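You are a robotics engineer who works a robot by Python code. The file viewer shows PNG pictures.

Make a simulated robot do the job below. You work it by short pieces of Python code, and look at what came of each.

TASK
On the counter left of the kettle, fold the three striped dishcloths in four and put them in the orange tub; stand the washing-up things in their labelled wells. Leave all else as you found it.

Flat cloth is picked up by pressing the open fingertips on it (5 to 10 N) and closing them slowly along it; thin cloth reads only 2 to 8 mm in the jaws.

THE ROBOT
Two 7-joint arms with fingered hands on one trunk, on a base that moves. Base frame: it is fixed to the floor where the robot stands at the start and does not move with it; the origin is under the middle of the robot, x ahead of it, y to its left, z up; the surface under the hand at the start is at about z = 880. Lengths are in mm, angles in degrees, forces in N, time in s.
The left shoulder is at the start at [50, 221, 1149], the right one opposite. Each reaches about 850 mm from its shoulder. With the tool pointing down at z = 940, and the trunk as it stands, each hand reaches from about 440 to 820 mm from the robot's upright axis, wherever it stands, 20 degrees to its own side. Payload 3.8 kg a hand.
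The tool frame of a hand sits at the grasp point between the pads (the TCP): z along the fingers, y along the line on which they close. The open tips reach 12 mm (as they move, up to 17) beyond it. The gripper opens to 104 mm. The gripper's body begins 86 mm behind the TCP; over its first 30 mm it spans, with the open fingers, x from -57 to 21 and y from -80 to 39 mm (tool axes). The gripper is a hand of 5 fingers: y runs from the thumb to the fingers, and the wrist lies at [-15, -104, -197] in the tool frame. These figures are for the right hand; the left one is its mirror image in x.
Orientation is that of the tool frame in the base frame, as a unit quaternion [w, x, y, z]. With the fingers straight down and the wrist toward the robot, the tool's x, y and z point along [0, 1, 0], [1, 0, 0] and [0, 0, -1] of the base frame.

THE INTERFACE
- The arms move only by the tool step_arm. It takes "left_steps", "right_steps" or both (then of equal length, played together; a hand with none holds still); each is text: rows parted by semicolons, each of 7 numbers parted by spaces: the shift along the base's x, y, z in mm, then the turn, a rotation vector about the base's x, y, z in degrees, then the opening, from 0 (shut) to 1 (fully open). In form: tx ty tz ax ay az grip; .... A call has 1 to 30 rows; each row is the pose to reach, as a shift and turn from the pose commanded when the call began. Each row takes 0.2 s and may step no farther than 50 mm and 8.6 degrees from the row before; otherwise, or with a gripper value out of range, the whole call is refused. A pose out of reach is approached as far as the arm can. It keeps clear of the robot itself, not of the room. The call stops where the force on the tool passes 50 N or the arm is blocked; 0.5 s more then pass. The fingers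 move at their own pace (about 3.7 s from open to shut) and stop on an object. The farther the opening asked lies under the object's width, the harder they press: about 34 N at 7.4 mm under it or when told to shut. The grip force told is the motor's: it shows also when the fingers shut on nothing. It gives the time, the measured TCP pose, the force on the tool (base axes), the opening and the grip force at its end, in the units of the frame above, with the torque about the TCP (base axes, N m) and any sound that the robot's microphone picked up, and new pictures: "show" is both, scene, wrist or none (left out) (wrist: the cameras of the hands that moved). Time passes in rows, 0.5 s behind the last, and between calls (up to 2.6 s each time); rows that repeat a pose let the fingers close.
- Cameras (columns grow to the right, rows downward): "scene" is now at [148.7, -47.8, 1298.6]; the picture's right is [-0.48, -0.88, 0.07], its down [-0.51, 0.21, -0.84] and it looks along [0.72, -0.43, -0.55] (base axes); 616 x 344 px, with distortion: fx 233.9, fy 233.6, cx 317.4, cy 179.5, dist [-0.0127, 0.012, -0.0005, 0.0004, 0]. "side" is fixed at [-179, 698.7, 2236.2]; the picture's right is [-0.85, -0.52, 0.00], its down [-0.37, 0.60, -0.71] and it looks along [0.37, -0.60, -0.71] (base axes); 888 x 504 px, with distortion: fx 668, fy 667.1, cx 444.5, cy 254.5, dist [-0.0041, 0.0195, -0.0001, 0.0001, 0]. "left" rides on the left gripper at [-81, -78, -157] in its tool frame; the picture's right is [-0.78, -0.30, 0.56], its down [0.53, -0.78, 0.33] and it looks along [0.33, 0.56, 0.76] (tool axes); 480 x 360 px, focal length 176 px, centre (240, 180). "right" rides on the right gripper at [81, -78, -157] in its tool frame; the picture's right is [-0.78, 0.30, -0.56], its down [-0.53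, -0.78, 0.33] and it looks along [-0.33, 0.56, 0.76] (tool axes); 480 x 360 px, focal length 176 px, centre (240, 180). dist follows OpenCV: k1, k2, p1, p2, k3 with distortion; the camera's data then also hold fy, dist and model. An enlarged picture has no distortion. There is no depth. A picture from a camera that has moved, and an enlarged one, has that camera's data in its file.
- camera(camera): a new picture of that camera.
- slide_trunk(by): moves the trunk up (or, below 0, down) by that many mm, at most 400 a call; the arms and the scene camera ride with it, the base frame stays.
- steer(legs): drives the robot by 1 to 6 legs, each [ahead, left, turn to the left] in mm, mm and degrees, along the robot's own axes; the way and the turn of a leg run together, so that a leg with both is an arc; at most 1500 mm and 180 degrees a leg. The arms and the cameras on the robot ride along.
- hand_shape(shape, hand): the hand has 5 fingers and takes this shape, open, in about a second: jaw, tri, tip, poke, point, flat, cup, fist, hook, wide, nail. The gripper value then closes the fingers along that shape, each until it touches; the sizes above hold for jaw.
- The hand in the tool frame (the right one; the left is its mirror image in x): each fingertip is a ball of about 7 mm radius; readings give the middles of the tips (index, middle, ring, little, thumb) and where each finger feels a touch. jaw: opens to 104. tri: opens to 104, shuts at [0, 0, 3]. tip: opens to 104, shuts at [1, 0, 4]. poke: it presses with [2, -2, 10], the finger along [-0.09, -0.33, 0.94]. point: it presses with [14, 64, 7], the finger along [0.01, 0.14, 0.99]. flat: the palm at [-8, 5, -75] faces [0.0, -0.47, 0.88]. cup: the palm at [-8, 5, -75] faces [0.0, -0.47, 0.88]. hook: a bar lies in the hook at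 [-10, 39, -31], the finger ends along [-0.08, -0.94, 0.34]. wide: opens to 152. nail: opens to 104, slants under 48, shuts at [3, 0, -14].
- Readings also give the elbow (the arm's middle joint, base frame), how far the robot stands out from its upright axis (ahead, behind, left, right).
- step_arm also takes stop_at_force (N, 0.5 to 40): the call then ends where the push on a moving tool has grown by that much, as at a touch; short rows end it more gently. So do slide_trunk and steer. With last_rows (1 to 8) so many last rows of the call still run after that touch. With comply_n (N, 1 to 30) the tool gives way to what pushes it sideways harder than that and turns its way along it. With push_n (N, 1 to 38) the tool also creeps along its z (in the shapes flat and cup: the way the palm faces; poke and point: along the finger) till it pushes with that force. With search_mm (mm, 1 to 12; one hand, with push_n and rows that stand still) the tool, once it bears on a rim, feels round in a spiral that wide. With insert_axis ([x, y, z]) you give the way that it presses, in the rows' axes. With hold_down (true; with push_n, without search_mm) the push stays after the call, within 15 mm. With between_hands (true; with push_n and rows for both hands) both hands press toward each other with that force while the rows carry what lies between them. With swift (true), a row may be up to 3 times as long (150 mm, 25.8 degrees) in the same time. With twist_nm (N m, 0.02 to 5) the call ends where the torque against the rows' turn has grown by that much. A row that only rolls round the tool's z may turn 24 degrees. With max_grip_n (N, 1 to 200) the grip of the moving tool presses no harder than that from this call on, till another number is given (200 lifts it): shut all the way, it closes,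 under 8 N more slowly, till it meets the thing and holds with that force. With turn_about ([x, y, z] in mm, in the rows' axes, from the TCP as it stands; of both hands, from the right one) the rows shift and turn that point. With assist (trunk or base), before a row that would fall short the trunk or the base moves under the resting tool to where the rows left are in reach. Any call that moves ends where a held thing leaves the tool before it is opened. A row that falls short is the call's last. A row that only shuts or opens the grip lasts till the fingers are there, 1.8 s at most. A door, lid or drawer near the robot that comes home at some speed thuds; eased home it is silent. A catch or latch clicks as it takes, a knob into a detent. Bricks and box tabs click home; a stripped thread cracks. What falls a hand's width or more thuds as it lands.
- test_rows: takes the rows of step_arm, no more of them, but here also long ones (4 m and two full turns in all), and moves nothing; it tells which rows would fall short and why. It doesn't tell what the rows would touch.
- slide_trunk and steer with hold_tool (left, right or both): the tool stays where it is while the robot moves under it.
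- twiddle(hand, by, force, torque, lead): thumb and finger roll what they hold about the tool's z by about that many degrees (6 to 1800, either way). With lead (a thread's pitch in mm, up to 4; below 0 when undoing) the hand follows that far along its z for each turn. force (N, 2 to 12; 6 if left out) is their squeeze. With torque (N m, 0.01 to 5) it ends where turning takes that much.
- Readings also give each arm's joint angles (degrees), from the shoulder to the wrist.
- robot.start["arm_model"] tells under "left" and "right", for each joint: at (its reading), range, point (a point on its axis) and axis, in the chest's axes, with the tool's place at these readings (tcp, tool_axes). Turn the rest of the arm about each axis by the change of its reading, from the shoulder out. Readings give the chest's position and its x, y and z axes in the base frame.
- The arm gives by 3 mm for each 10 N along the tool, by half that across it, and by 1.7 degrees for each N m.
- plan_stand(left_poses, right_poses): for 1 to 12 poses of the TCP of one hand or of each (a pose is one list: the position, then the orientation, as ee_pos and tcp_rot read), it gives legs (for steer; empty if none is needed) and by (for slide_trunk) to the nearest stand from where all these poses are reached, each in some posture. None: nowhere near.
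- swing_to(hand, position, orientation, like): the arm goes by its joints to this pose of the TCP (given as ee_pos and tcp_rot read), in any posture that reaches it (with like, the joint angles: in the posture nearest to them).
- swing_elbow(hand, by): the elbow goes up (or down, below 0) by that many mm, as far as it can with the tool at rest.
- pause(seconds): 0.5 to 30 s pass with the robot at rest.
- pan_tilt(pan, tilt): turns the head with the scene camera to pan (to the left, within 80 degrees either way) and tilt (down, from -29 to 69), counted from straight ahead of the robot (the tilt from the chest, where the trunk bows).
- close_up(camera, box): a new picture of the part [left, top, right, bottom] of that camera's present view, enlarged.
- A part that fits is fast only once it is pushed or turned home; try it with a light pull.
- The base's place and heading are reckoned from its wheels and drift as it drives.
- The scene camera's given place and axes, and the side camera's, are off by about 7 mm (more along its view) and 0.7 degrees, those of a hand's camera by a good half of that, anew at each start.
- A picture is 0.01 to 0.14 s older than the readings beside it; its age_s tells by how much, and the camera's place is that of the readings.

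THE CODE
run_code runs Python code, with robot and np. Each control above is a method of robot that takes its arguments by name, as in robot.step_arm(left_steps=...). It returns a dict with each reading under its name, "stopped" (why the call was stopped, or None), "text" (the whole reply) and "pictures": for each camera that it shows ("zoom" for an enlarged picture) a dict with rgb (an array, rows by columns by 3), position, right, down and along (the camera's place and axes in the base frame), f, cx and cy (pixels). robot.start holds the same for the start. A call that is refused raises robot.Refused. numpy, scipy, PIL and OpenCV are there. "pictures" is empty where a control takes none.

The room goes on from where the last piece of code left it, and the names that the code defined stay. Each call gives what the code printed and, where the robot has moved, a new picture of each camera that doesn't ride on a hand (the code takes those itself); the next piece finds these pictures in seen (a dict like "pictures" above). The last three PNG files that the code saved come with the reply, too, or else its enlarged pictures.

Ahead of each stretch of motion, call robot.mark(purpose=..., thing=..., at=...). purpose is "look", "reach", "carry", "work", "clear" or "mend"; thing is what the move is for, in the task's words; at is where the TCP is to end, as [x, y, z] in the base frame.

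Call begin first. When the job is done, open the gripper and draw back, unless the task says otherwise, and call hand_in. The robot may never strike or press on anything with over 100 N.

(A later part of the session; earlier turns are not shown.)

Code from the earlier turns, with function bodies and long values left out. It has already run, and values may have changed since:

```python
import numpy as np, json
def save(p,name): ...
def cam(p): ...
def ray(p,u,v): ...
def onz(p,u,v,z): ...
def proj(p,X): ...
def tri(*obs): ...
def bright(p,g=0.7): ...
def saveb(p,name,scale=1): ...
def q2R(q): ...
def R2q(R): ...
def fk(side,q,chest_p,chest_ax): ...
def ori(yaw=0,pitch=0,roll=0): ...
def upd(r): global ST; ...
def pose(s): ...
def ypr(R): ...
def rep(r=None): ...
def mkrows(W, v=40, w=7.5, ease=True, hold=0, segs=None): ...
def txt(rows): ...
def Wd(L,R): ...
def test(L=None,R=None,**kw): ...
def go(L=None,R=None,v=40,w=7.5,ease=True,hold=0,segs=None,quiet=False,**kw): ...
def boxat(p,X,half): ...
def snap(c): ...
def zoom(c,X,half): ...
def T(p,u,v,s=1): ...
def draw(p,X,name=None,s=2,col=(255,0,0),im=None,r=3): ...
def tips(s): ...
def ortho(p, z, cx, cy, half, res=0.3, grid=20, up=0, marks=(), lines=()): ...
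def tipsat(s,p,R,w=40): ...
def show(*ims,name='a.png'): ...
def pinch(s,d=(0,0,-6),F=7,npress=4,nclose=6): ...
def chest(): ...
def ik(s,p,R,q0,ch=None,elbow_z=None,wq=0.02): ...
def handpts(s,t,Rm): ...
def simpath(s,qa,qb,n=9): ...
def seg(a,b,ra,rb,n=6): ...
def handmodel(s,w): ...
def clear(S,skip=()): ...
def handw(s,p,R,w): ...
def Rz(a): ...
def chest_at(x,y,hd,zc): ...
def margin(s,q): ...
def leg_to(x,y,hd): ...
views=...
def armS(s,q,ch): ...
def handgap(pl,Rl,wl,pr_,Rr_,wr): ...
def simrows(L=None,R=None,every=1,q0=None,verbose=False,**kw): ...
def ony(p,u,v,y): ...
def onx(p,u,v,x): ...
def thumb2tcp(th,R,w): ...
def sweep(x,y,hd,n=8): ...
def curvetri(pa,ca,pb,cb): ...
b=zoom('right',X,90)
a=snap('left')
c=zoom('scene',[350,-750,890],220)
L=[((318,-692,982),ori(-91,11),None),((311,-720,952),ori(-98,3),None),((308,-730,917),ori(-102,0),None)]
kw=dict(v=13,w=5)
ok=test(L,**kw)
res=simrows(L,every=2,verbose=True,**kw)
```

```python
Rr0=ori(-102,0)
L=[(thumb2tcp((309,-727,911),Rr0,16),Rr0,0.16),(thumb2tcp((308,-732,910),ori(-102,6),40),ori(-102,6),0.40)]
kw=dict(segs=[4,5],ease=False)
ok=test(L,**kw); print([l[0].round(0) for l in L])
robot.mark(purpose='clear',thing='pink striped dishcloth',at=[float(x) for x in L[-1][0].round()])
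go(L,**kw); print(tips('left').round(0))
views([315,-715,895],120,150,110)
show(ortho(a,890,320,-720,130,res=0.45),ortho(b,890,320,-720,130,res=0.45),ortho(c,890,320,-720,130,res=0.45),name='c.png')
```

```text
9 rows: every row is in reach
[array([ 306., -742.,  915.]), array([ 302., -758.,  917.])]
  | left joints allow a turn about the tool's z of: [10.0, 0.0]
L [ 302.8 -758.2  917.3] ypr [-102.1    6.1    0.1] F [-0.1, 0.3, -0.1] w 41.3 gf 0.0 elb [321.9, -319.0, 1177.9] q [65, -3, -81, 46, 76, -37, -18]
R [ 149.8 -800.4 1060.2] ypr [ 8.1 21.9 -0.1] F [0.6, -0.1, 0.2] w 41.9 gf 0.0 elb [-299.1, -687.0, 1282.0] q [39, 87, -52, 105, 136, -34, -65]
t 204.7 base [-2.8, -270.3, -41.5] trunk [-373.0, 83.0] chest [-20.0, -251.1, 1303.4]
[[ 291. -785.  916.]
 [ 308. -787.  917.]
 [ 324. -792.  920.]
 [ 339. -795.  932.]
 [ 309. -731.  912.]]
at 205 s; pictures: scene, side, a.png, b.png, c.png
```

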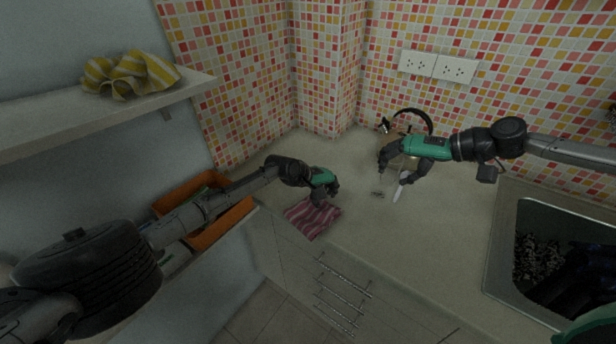

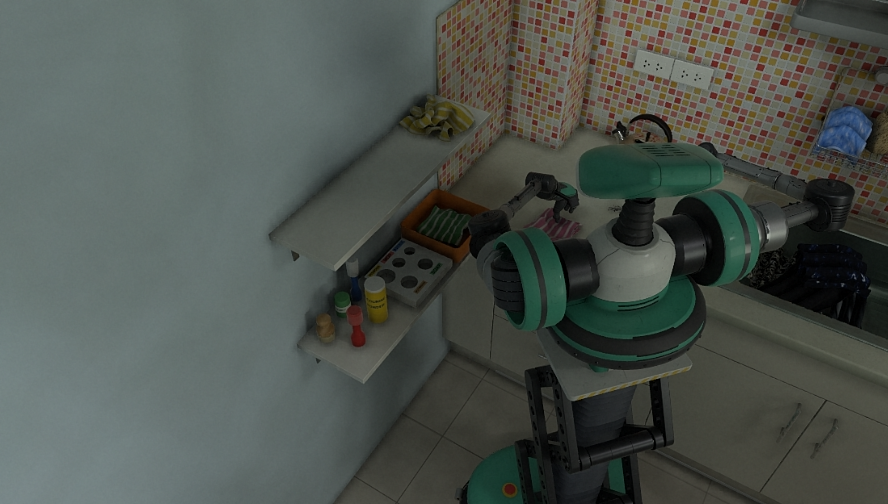

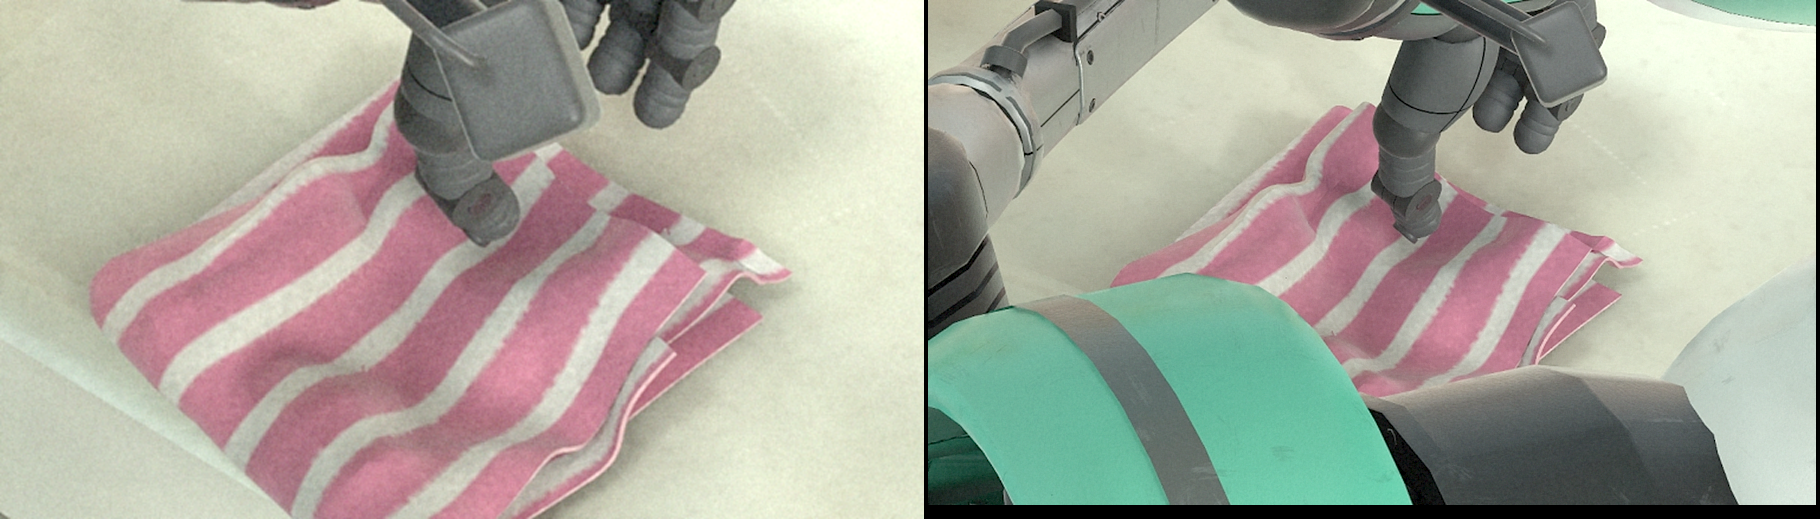

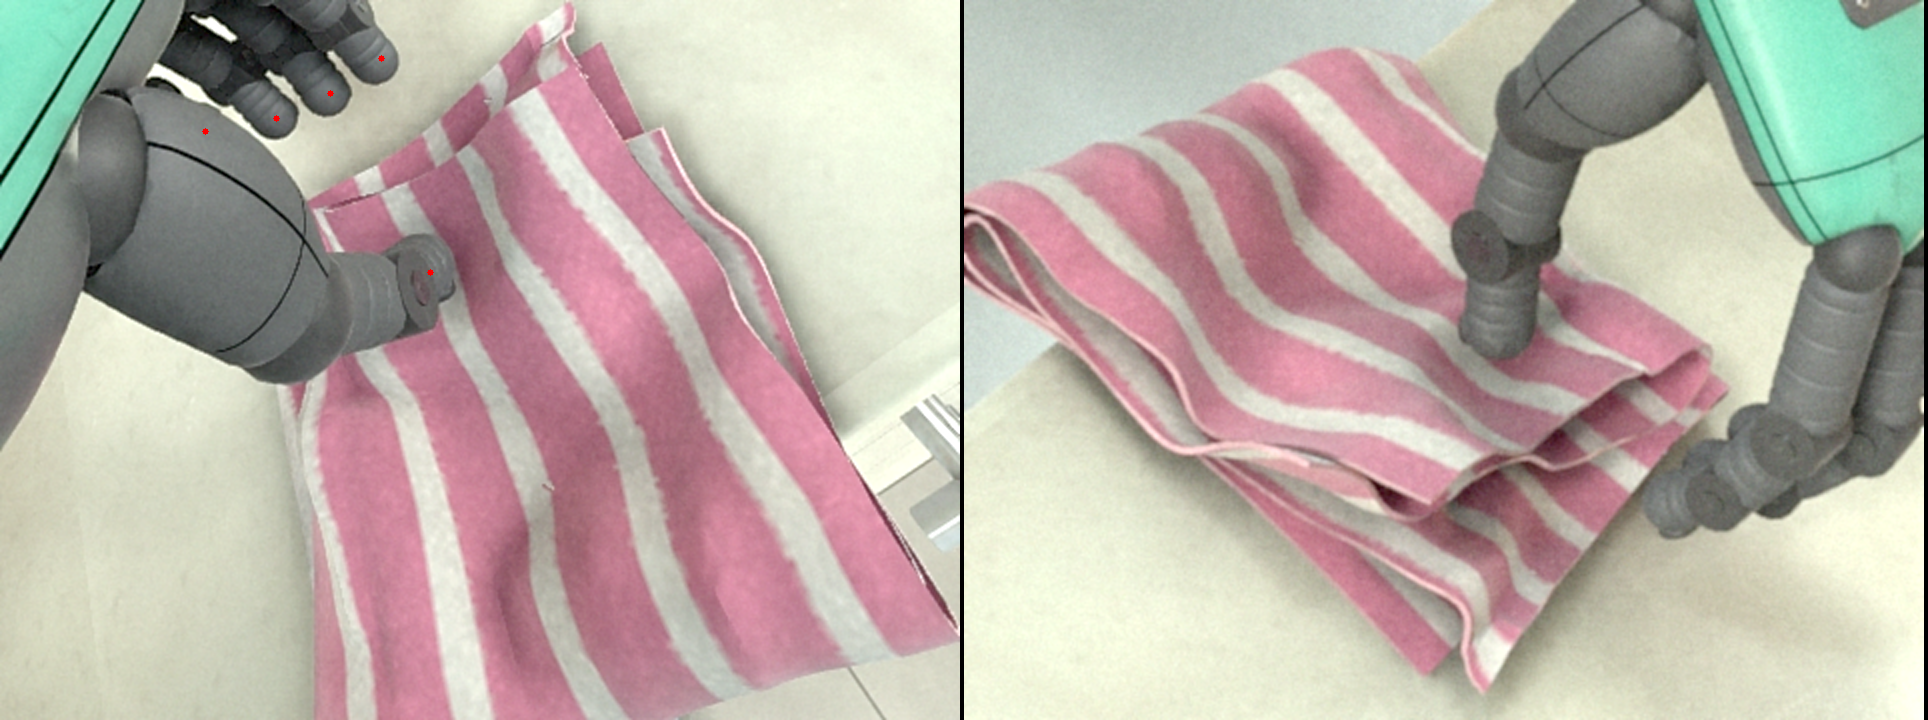

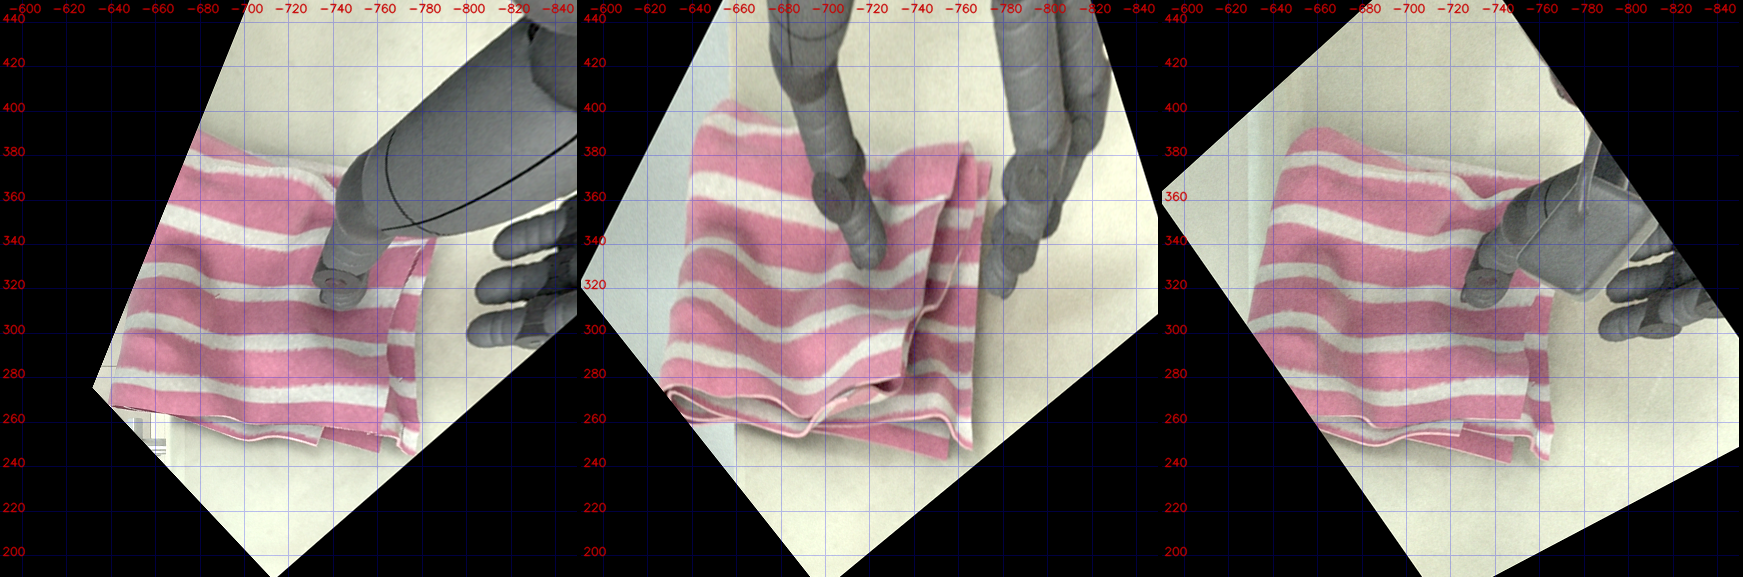

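```python
for n,ua,ub,uc in [('C1',(598,42),(463,677),(762,318)),('C2',(573,5),(518,695),(790,272)),('C3',(665,127),(343,463),(675,350)),('C4',(578,62),(466,503),(705,270))]:
    print(n,tri(T(a,*ua,2),T(b,*ub,2)),tri(T(b,*ub,2),T(c,*uc,1.5)))
print('fold open side',tri(T(a,958,635,2),T(b,2,215,2)))
```

```text
C1 (array([ 245.1, -757.2,  891.1]), [3.2, 3.2]) (array([ 246.4, -754.1,  882.4]), [2.5, 2.5])
C2 (array([ 243.6, -767.1,  897.1]), [2.5, 2.5]) (array([ 244.7, -765. ,  890.5]), [1.8, 1.8])
C3 (array([ 246.1, -714.7,  920.2]), [3.3, 3.3]) (array([ 248.2, -710.6,  912.4]), [1.8, 1.8])
C4 (array([ 250.5, -735.8,  925.2]), [2.4, 2.4]) (array([ 253.4, -733.1,  917.2]), [1.9, 1.9])
fold open side (array([ 265.1, -636. ,  899.7]), [3.9, 3.9])
at 205 s; pictures: none, as the robot has not moved
```

```python
X=[295,-752,903]
a=zoom('left',X,65); b=zoom('right',X,75); c=zoom('scene',X,75); d=zoom('side',X,100)
show(draw(a,tips('left')),draw(b,tips('left'))); show(draw(c,tips('left'),s=1.5),draw(d,tips('left'),s=1),name='b.png')
```

```text
at 205 s; pictures: a.png, b.png
```

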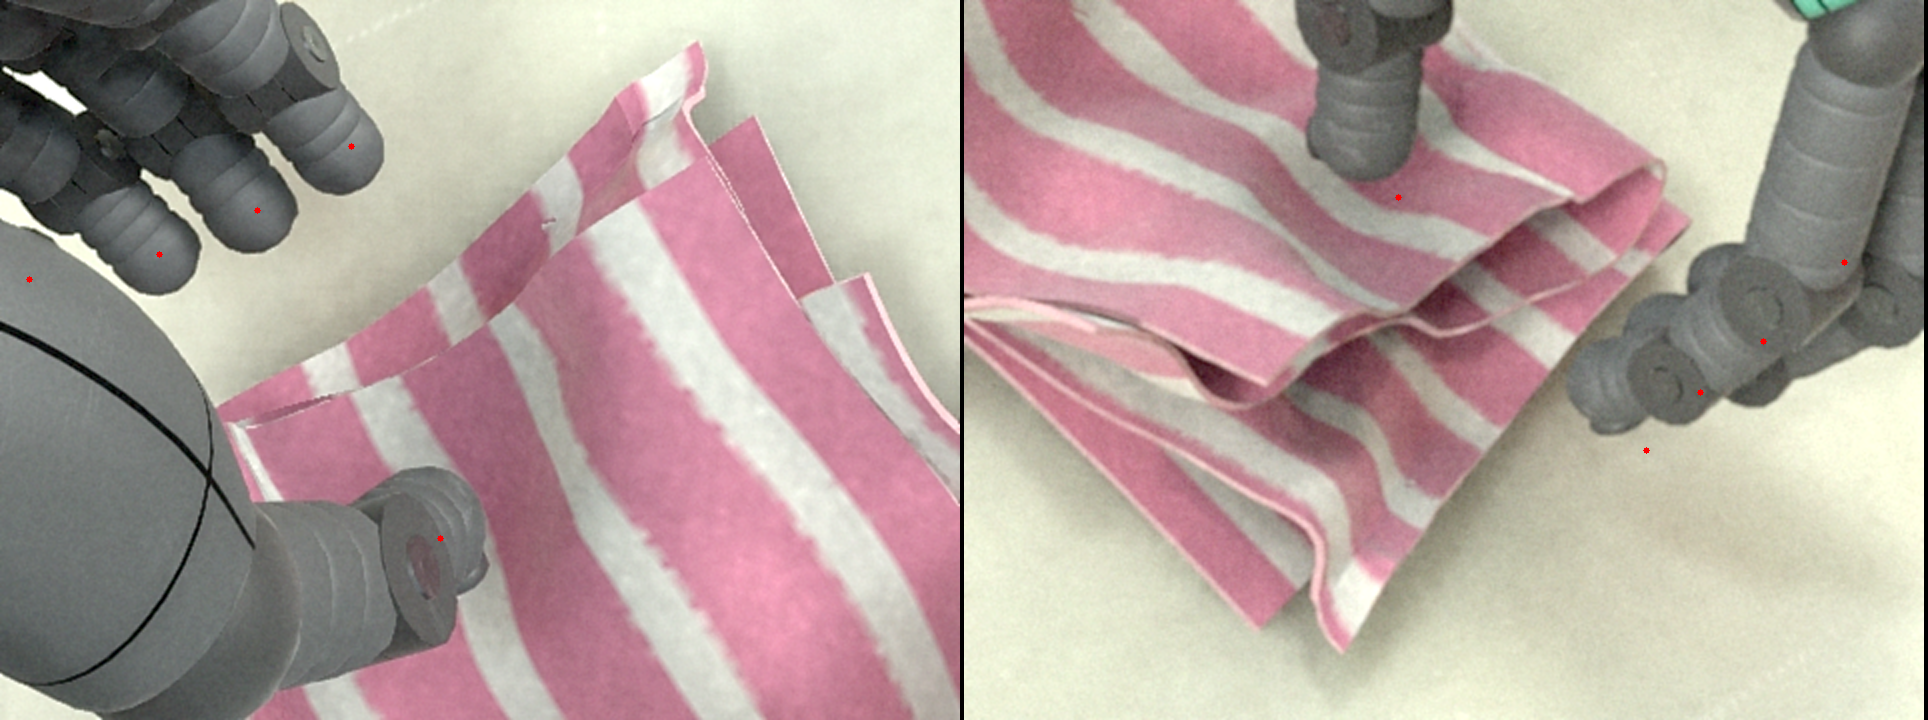

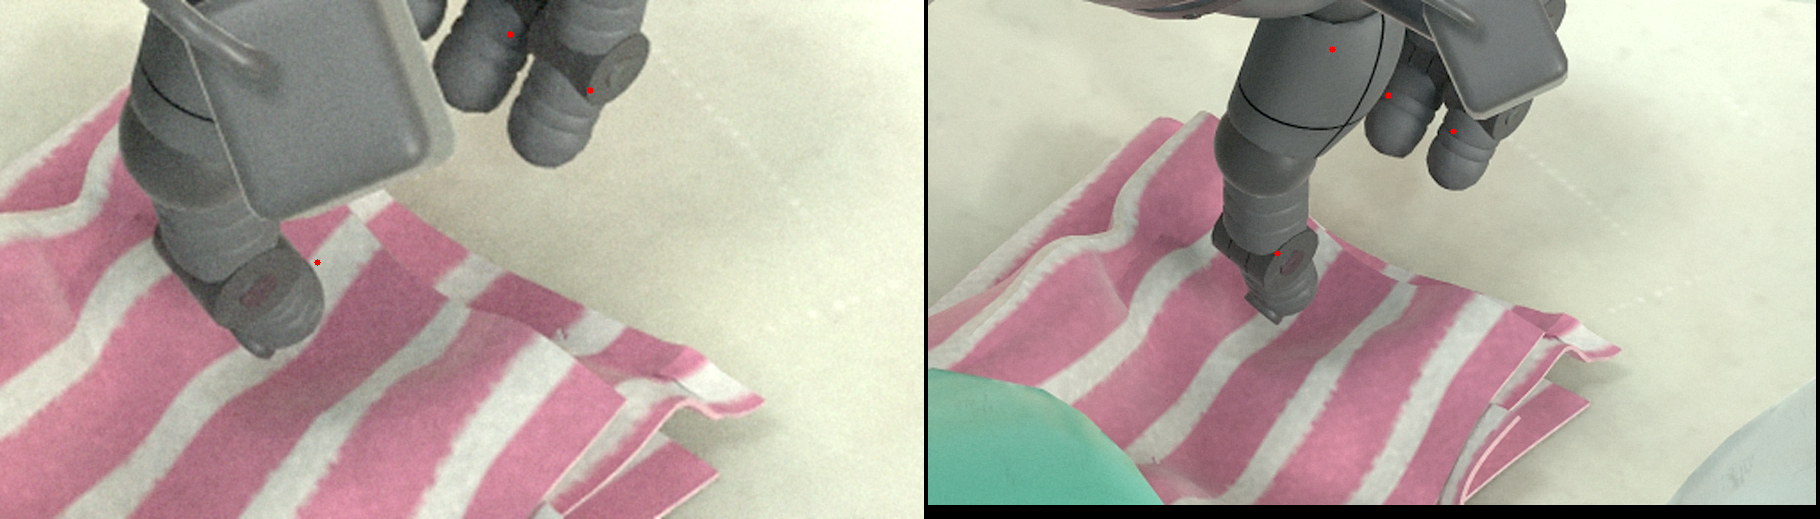

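```python
def shiftcam(p,obs):
    # move the camera so that known points fall on their pixels
    from scipy.optimize import least_squares
    def f(t):
        q=dict(p); q['position']=np.array(p['position'])+t
        return np.r_[np.concatenate([proj(q,[X])[0]-np.array(uv) for X,uv in obs]),0.3*t]
    t=least_squares(f,np.zeros(3)).x; q=dict(p); q['position']=np.array(p['position'])+t; print('shift',t.round(1)); return q
tp=tips('left')
b2=shiftcam(b,[(tp[0],(643/2,388/2)),(tp[4],(403/2,137/2))]); c2=shiftcam(c,[(tp[0],(548/1.5,130/1.5)),(tp[4],(283/1.5,310/1.5))])
for n,ua,ub in [('C1',(754,116),(296,628)),('C2',(699,42),(379,654)),('C3',(868,273),(128,325)),('C4',(708,158),(303,385)),('top s1',(610,215),(372,330)),('top s2',(503,313),(426,308)),('top s3',(378,388),(504,252)),('top s4',(238,427),(603,197)),('low s2',(553,172),(470,513)),('low s3',(446,272),(528,437)),('low s4',(322,354),(604,350))]:
    print(n,tri(T(a,*ua,2),T(b2,*ub,2)))
```

```text
shift [-6.1 -9.9 -0.4]
shift [-3.2 -6.1  7.2]
C1 (array([ 245.8, -765.7,  880.1]), [1.1, 1.1])
C2 (array([ 244.2, -777. ,  887.5]), [1.0, 1.0])
C3 (array([ 247.8, -721.7,  909.7]), [1.3, 1.3])
C4 (array([ 252.9, -744.5,  914. ]), [0.7, 0.7])
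top s1 (array([ 266.6, -746.7,  916.2]), [0.2, 0.2])
top s2 (array([ 286.9, -751.3,  907.3]), [1.0, 1.0])
top s3 (array([ 307.7, -755.4,  907.5]), [1.0, 1.0])
top s4 (array([ 327. , -762.5,  913. ]), [0.9, 0.9])
low s2 (array([ 273.5, -775.7,  890.2]), [0.4, 0.4])
low s3 (array([ 296.9, -776.9,  887.6]), [0.6, 0.6])
low s4 (array([ 320.7, -778.9,  891. ]), [0.4, 0.4])
at 205 s; pictures: none, as the robot has not moved
```

```python
X=[310,-695,895]
a=zoom('left',X,100); b=zoom('right',X,115); c=zoom('scene',X,110)
b2=dict(b); b2['position']=np.array(b['position'])+[-6.1,-9.9,-0.4]
c2=dict(c); c2['position']=np.array(c['position'])+[-3.2,-6.1,7.2]
show(draw(a,tips('left')),draw(b2,tips('left')))
```

```text
at 205 s; pictures: a.png
```

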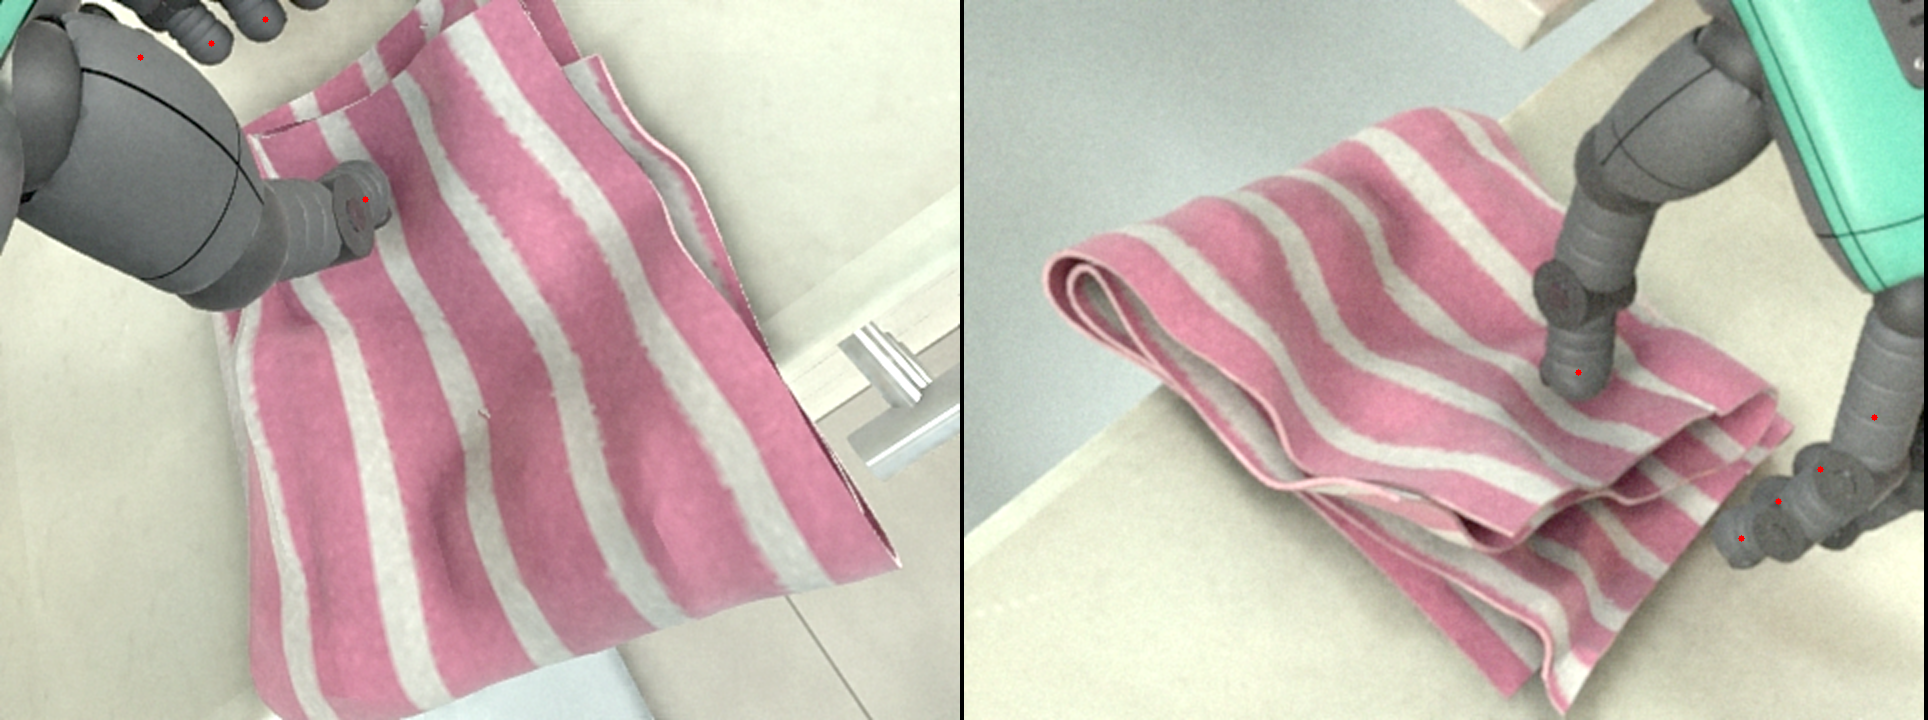

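```python
S={'s1':([(800,570),(755,490),(690,380),(635,285),(600,210),(530,130),(470,40)],[(1125,232),(1155,235),(1200,275),(1260,335),(1305,405),(1360,450),(1440,455),(1490,465),(1545,497)]),
's2':([(665,610),(615,540),(590,470),(570,380),(530,300),(460,200),(405,85)],[(1230,195),(1275,215),(1305,265),(1335,330),(1400,375),(1480,400),(1540,445),(1590,487)]),
's3':([(545,655),(500,570),(480,500),(470,420),(440,330),(400,260)],[(1290,172),(1340,190),(1375,235),(1400,280),(1460,335),(1530,375),(1590,420),(1640,443)]),
's4':([(430,695),(395,590),(375,470),(350,360),(315,295)],[(1345,135),(1385,140),(1430,185),(1490,245),(1540,300)])}
for k,(ca,cb) in S.items():
    print(k,[r_[0].round(0).tolist() for r_ in curvetri(a,np.array(ca)/2,b2,(np.array(cb)-[964,0])/2)])
```

```text
s1 [[280.0, -644.0, 896.0], [278.0, -655.0, 897.0], [276.0, -672.0, 894.0], [276.0, -692.0, 884.0], [272.0, -706.0, 888.0], [271.0, -723.0, 903.0], [268.0, -743.0, 913.0]]
s2 [[301.0, -648.0, 900.0], [302.0, -659.0, 900.0], [302.0, -670.0, 892.0], [298.0, -684.0, 887.0], [295.0, -700.0, 890.0], [294.0, -722.0, 900.0], [288.0, -750.0, 904.0]]
s3 [[326.0, -652.0, 895.0], [326.0, -665.0, 896.0], [326.0, -676.0, 890.0], [320.0, -688.0, 891.0], [316.0, -705.0, 893.0], [314.0, -721.0, 897.0]]
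s4 [[347.0, -656.0, 901.0], [346.0, -671.0, 900.0], [338.0, -688.0, 904.0], [334.0, -709.0, 902.0], [324.0, -716.0, 914.0]]
at 205 s; pictures: none, as the robot has not moved
```

```python
Rt=ori(-92,28)
L=[(thumb2tcp((306,-700,925),ori(-98,14),41),ori(-98,14),None),(thumb2tcp((301,-655,918),Rt,41),Rt,None),(thumb2tcp((300,-650,901),Rt,41),Rt,None),(thumb2tcp((299,-662,900),Rt,41),Rt,None),(thumb2tcp((298,-676,898.5),Rt,41),Rt,None)]
kw=dict(segs=[3,3,3,3,3],ease=False)
ok=test(L,**kw); res=simrows(L,every=3,verbose=True,**kw); print(res)
if ok and res['left'][0]>35:
    robot.mark(purpose='work',thing='pink striped dishcloth',at=[float(x) for x in L[-1][0].round()])
    go(L,**kw); print(tips('left').round(0))
    views([315,-715,895],120,150,110)
    show(ortho(a,890,320,-720,130,res=0.45),ortho(b,890,320,-720,130,res=0.45),ortho(c,890,320,-720,130,res=0.45),name='c.png')
```

```text
15 rows: every row is in reach
0 [ 303. -749.  926.] [ 64.   2. -82.  54.  72. -36. -11.] [ 340. -301. 1175.] 0
3 [ 302. -708.  936.] [ 51.  16. -72.  79.  46. -31.   7.] [ 362. -222. 1125.] 0
6 [ 300. -675.  930.] [ 37.  22. -63.  90.  30. -25.  12.] [ 342. -163. 1082.] 0
9 [ 299. -675.  917.] [ 36.  21. -64.  88.  30. -23.  11.] [ 338. -164. 1079.] 0
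12 [ 298. -689.  916.] [ 37.  19. -64.  84.  30. -22.  11.] [ 336. -179. 1081.] 0
14 [ 297. -699.  915.] [ 38.  17. -65.  82.  31. -22.  11.] [ 334. -188. 1082.] 0
left arm [('ushelf', (120, 0)), ('powder', (141, 6))] hand [('counter', (13, 14, 36)), ('handles', (85, 12, 36)), ('tubF', (141, 9, 57))] mrg 25 elb [ 334. -188. 1082.]
{'left': (120, 13)}
  | left joints allow a turn about the tool's z of: [110.0, -60.0]
L [ 296.9 -698.4  914.6] ypr [-91.8  27.7  -0.3] F [-0.1, 0.0, 0.1] w 41.3 gf 0.0 elb [355.0, -193.1, 1102.9] q [45, 19, -74, 82, 25, -20, 26]
R [ 149.8 -800.4 1060.2] ypr [ 8.1 21.9 -0.1] F [0.4, 0.1, 0.2] w 41.9 gf 0.1 elb [-299.1, -687.0, 1282.0] q [39, 87, -52, 105, 136, -34, -65]
t 208.0 base [-2.8, -270.3, -41.5] trunk [-373.0, 83.0] chest [-20.0, -251.2, 1302.5]
[[ 290. -725.  924.]
 [ 307. -724.  925.]
 [ 324. -725.  928.]
 [ 340. -721.  939.]
 [ 298. -675.  899.]]
at 208 s; pictures: scene, side, a.png, b.png, c.png
```

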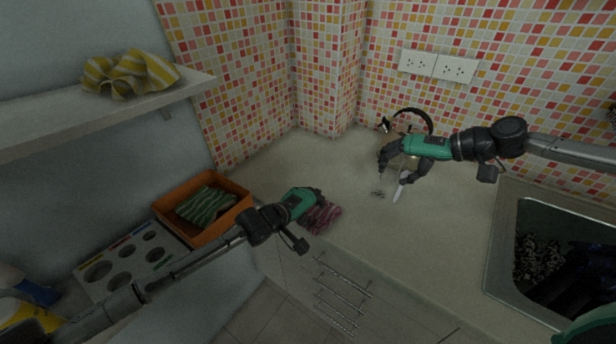

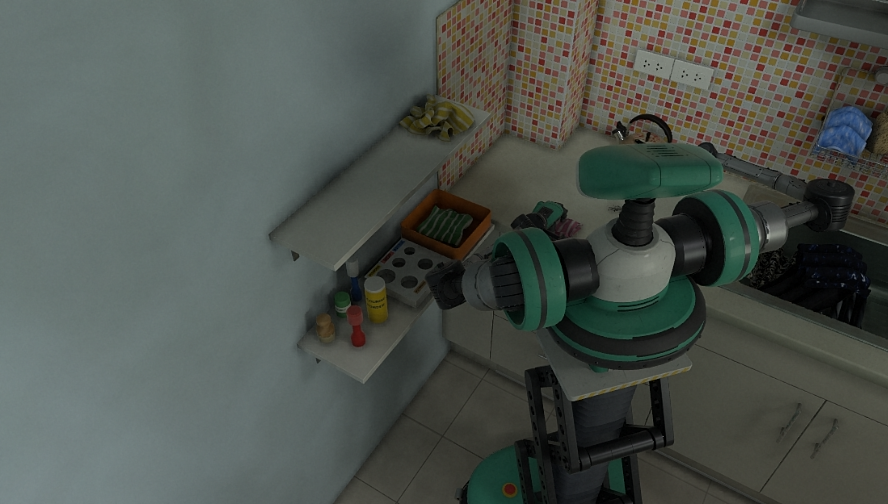

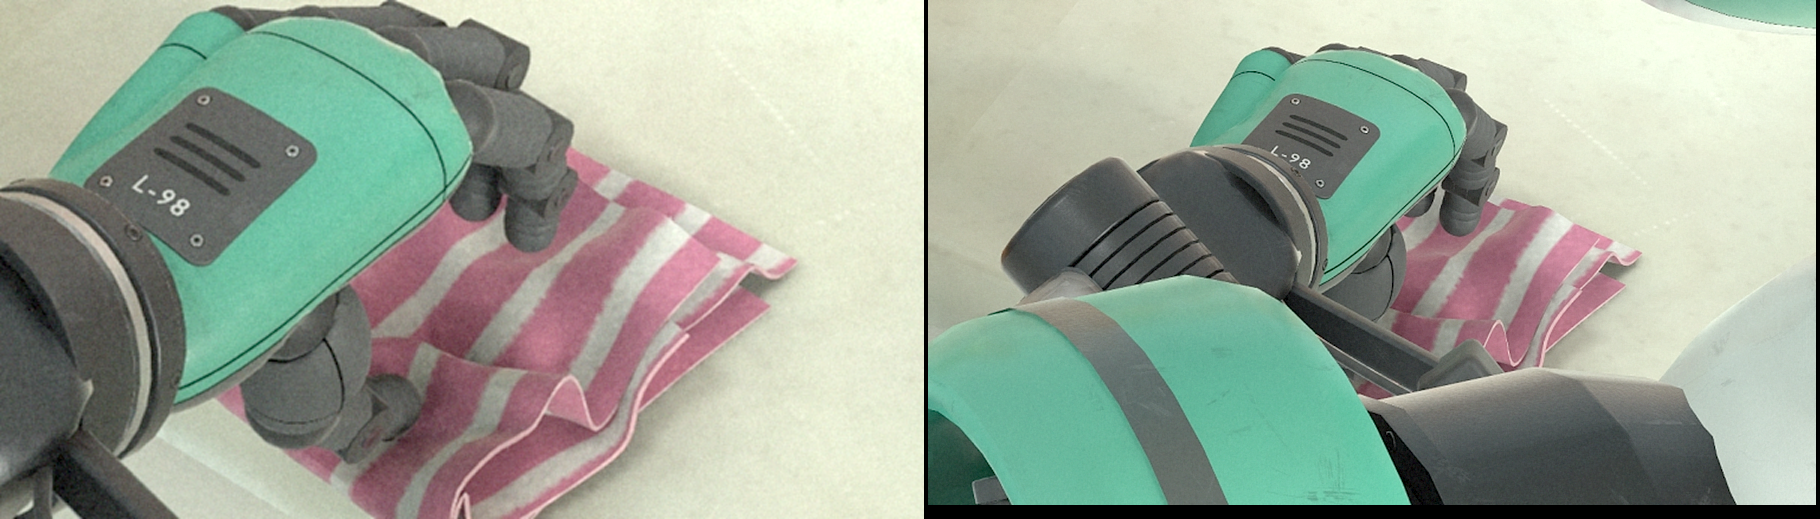

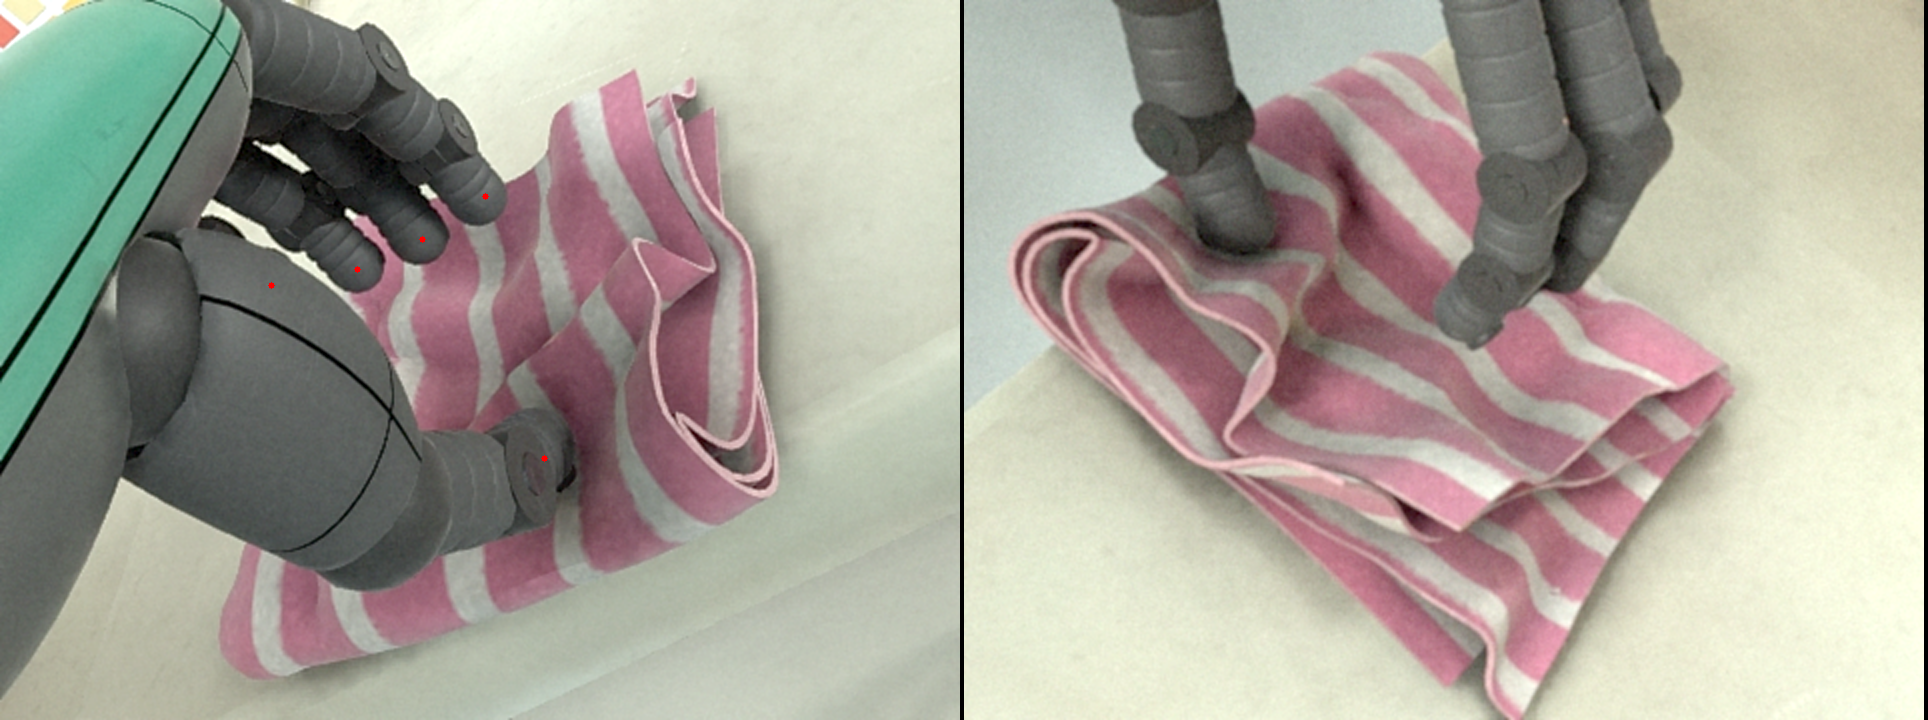

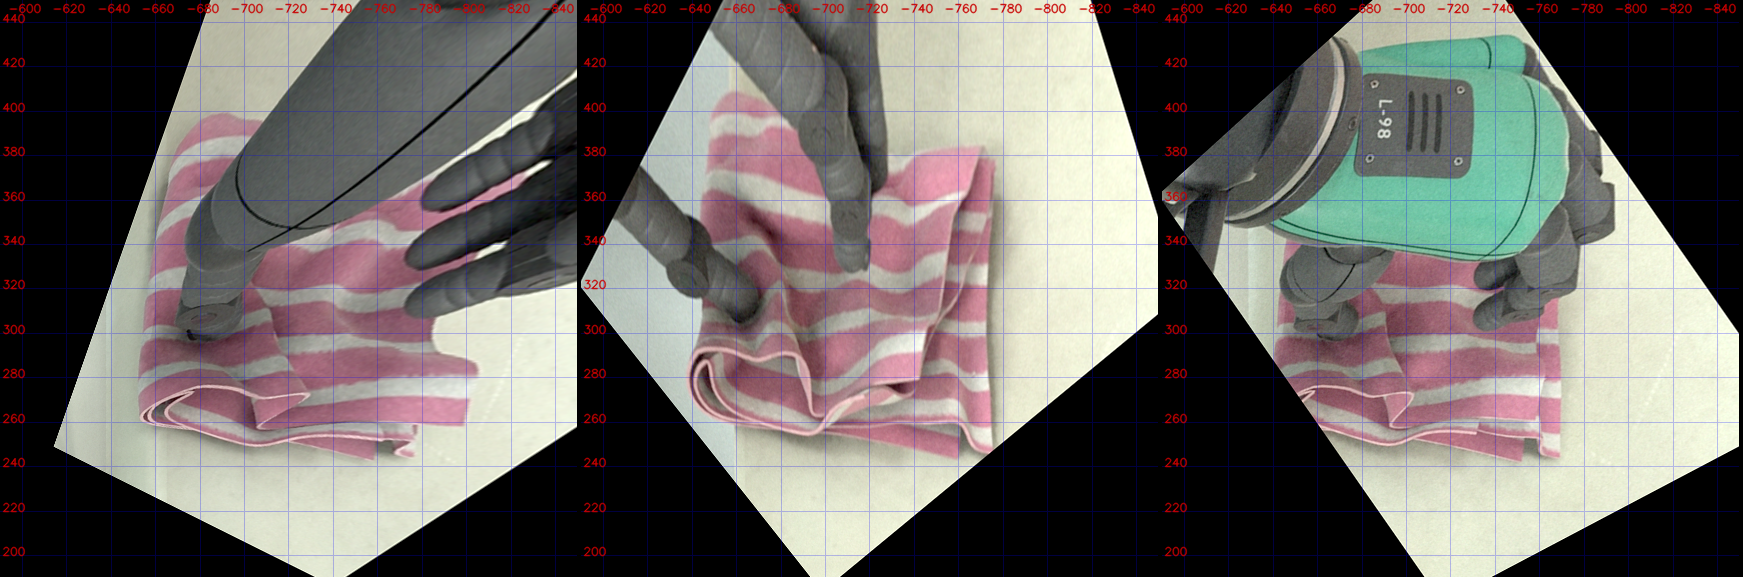

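```python
Rt2=ori(-94,22)
L=[(thumb2tcp((298,-678,917),Rt,41),Rt,None),(thumb2tcp((294,-716,919),Rt2,41),Rt2,None),(thumb2tcp((292,-724,900),Rt2,41),Rt2,None),(thumb2tcp((290,-735,898),Rt2,41),Rt2,None),(thumb2tcp((289,-746,897),Rt2,41),Rt2,None)]
kw=dict(segs=[2,2,3,3,3],ease=False)
ok=test(L,**kw); res=simrows(L,every=3,**kw); print(res)
if ok and res['left'][0]>35:
    robot.mark(purpose='work',thing='pink striped dishcloth',at=[float(x) for x in L[-1][0].round()])
    go(L,**kw); print(tips('left').round(0))
    views([315,-715,895],120,150,110)
    show(ortho(a,890,320,-720,130,res=0.45),ortho(b,890,320,-720,130,res=0.45),ortho(c,890,320,-720,130,res=0.45),name='c.png')
```

```text
13 rows: every row is in reach
left arm [('ushelf', (122, 3)), ('powder', (135, 0))] hand [('counter', (12, 12, 36)), ('handles', (96, 0, 36)), ('glass', (145, 12, 3))] mrg 26 elb [ 333. -285. 1145.]
{'left': (122, 12)}
  | left joints allow a turn about the tool's z of: [0.0, -60.0]
L [ 287.6 -770.7  910.9] ypr [-94.3  22.3   0. ] F [0.0, 0.1, -0.1] w 41.3 gf 0.0 elb [338.0, -288.0, 1155.1] q [61, 3, -88, 58, 48, -16, 17]
R [ 149.8 -800.4 1060.2] ypr [ 8.1 21.9 -0.1] F [0.4, -0.4, 0.5] w 41.9 gf 0.1 elb [-299.1, -687.0, 1282.0] q [39, 87, -52, 105, 136, -34, -65]
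t 211.0 base [-2.8, -270.3, -41.5] trunk [-373.0, 83.0] chest [-20.0, -251.1, 1303.0]
[[ 279. -798.  918.]
 [ 297. -798.  919.]
 [ 314. -799.  922.]
 [ 329. -797.  933.]
 [ 290. -746.  898.]]
at 211 s; pictures: scene, side, a.png, b.png, c.png
```

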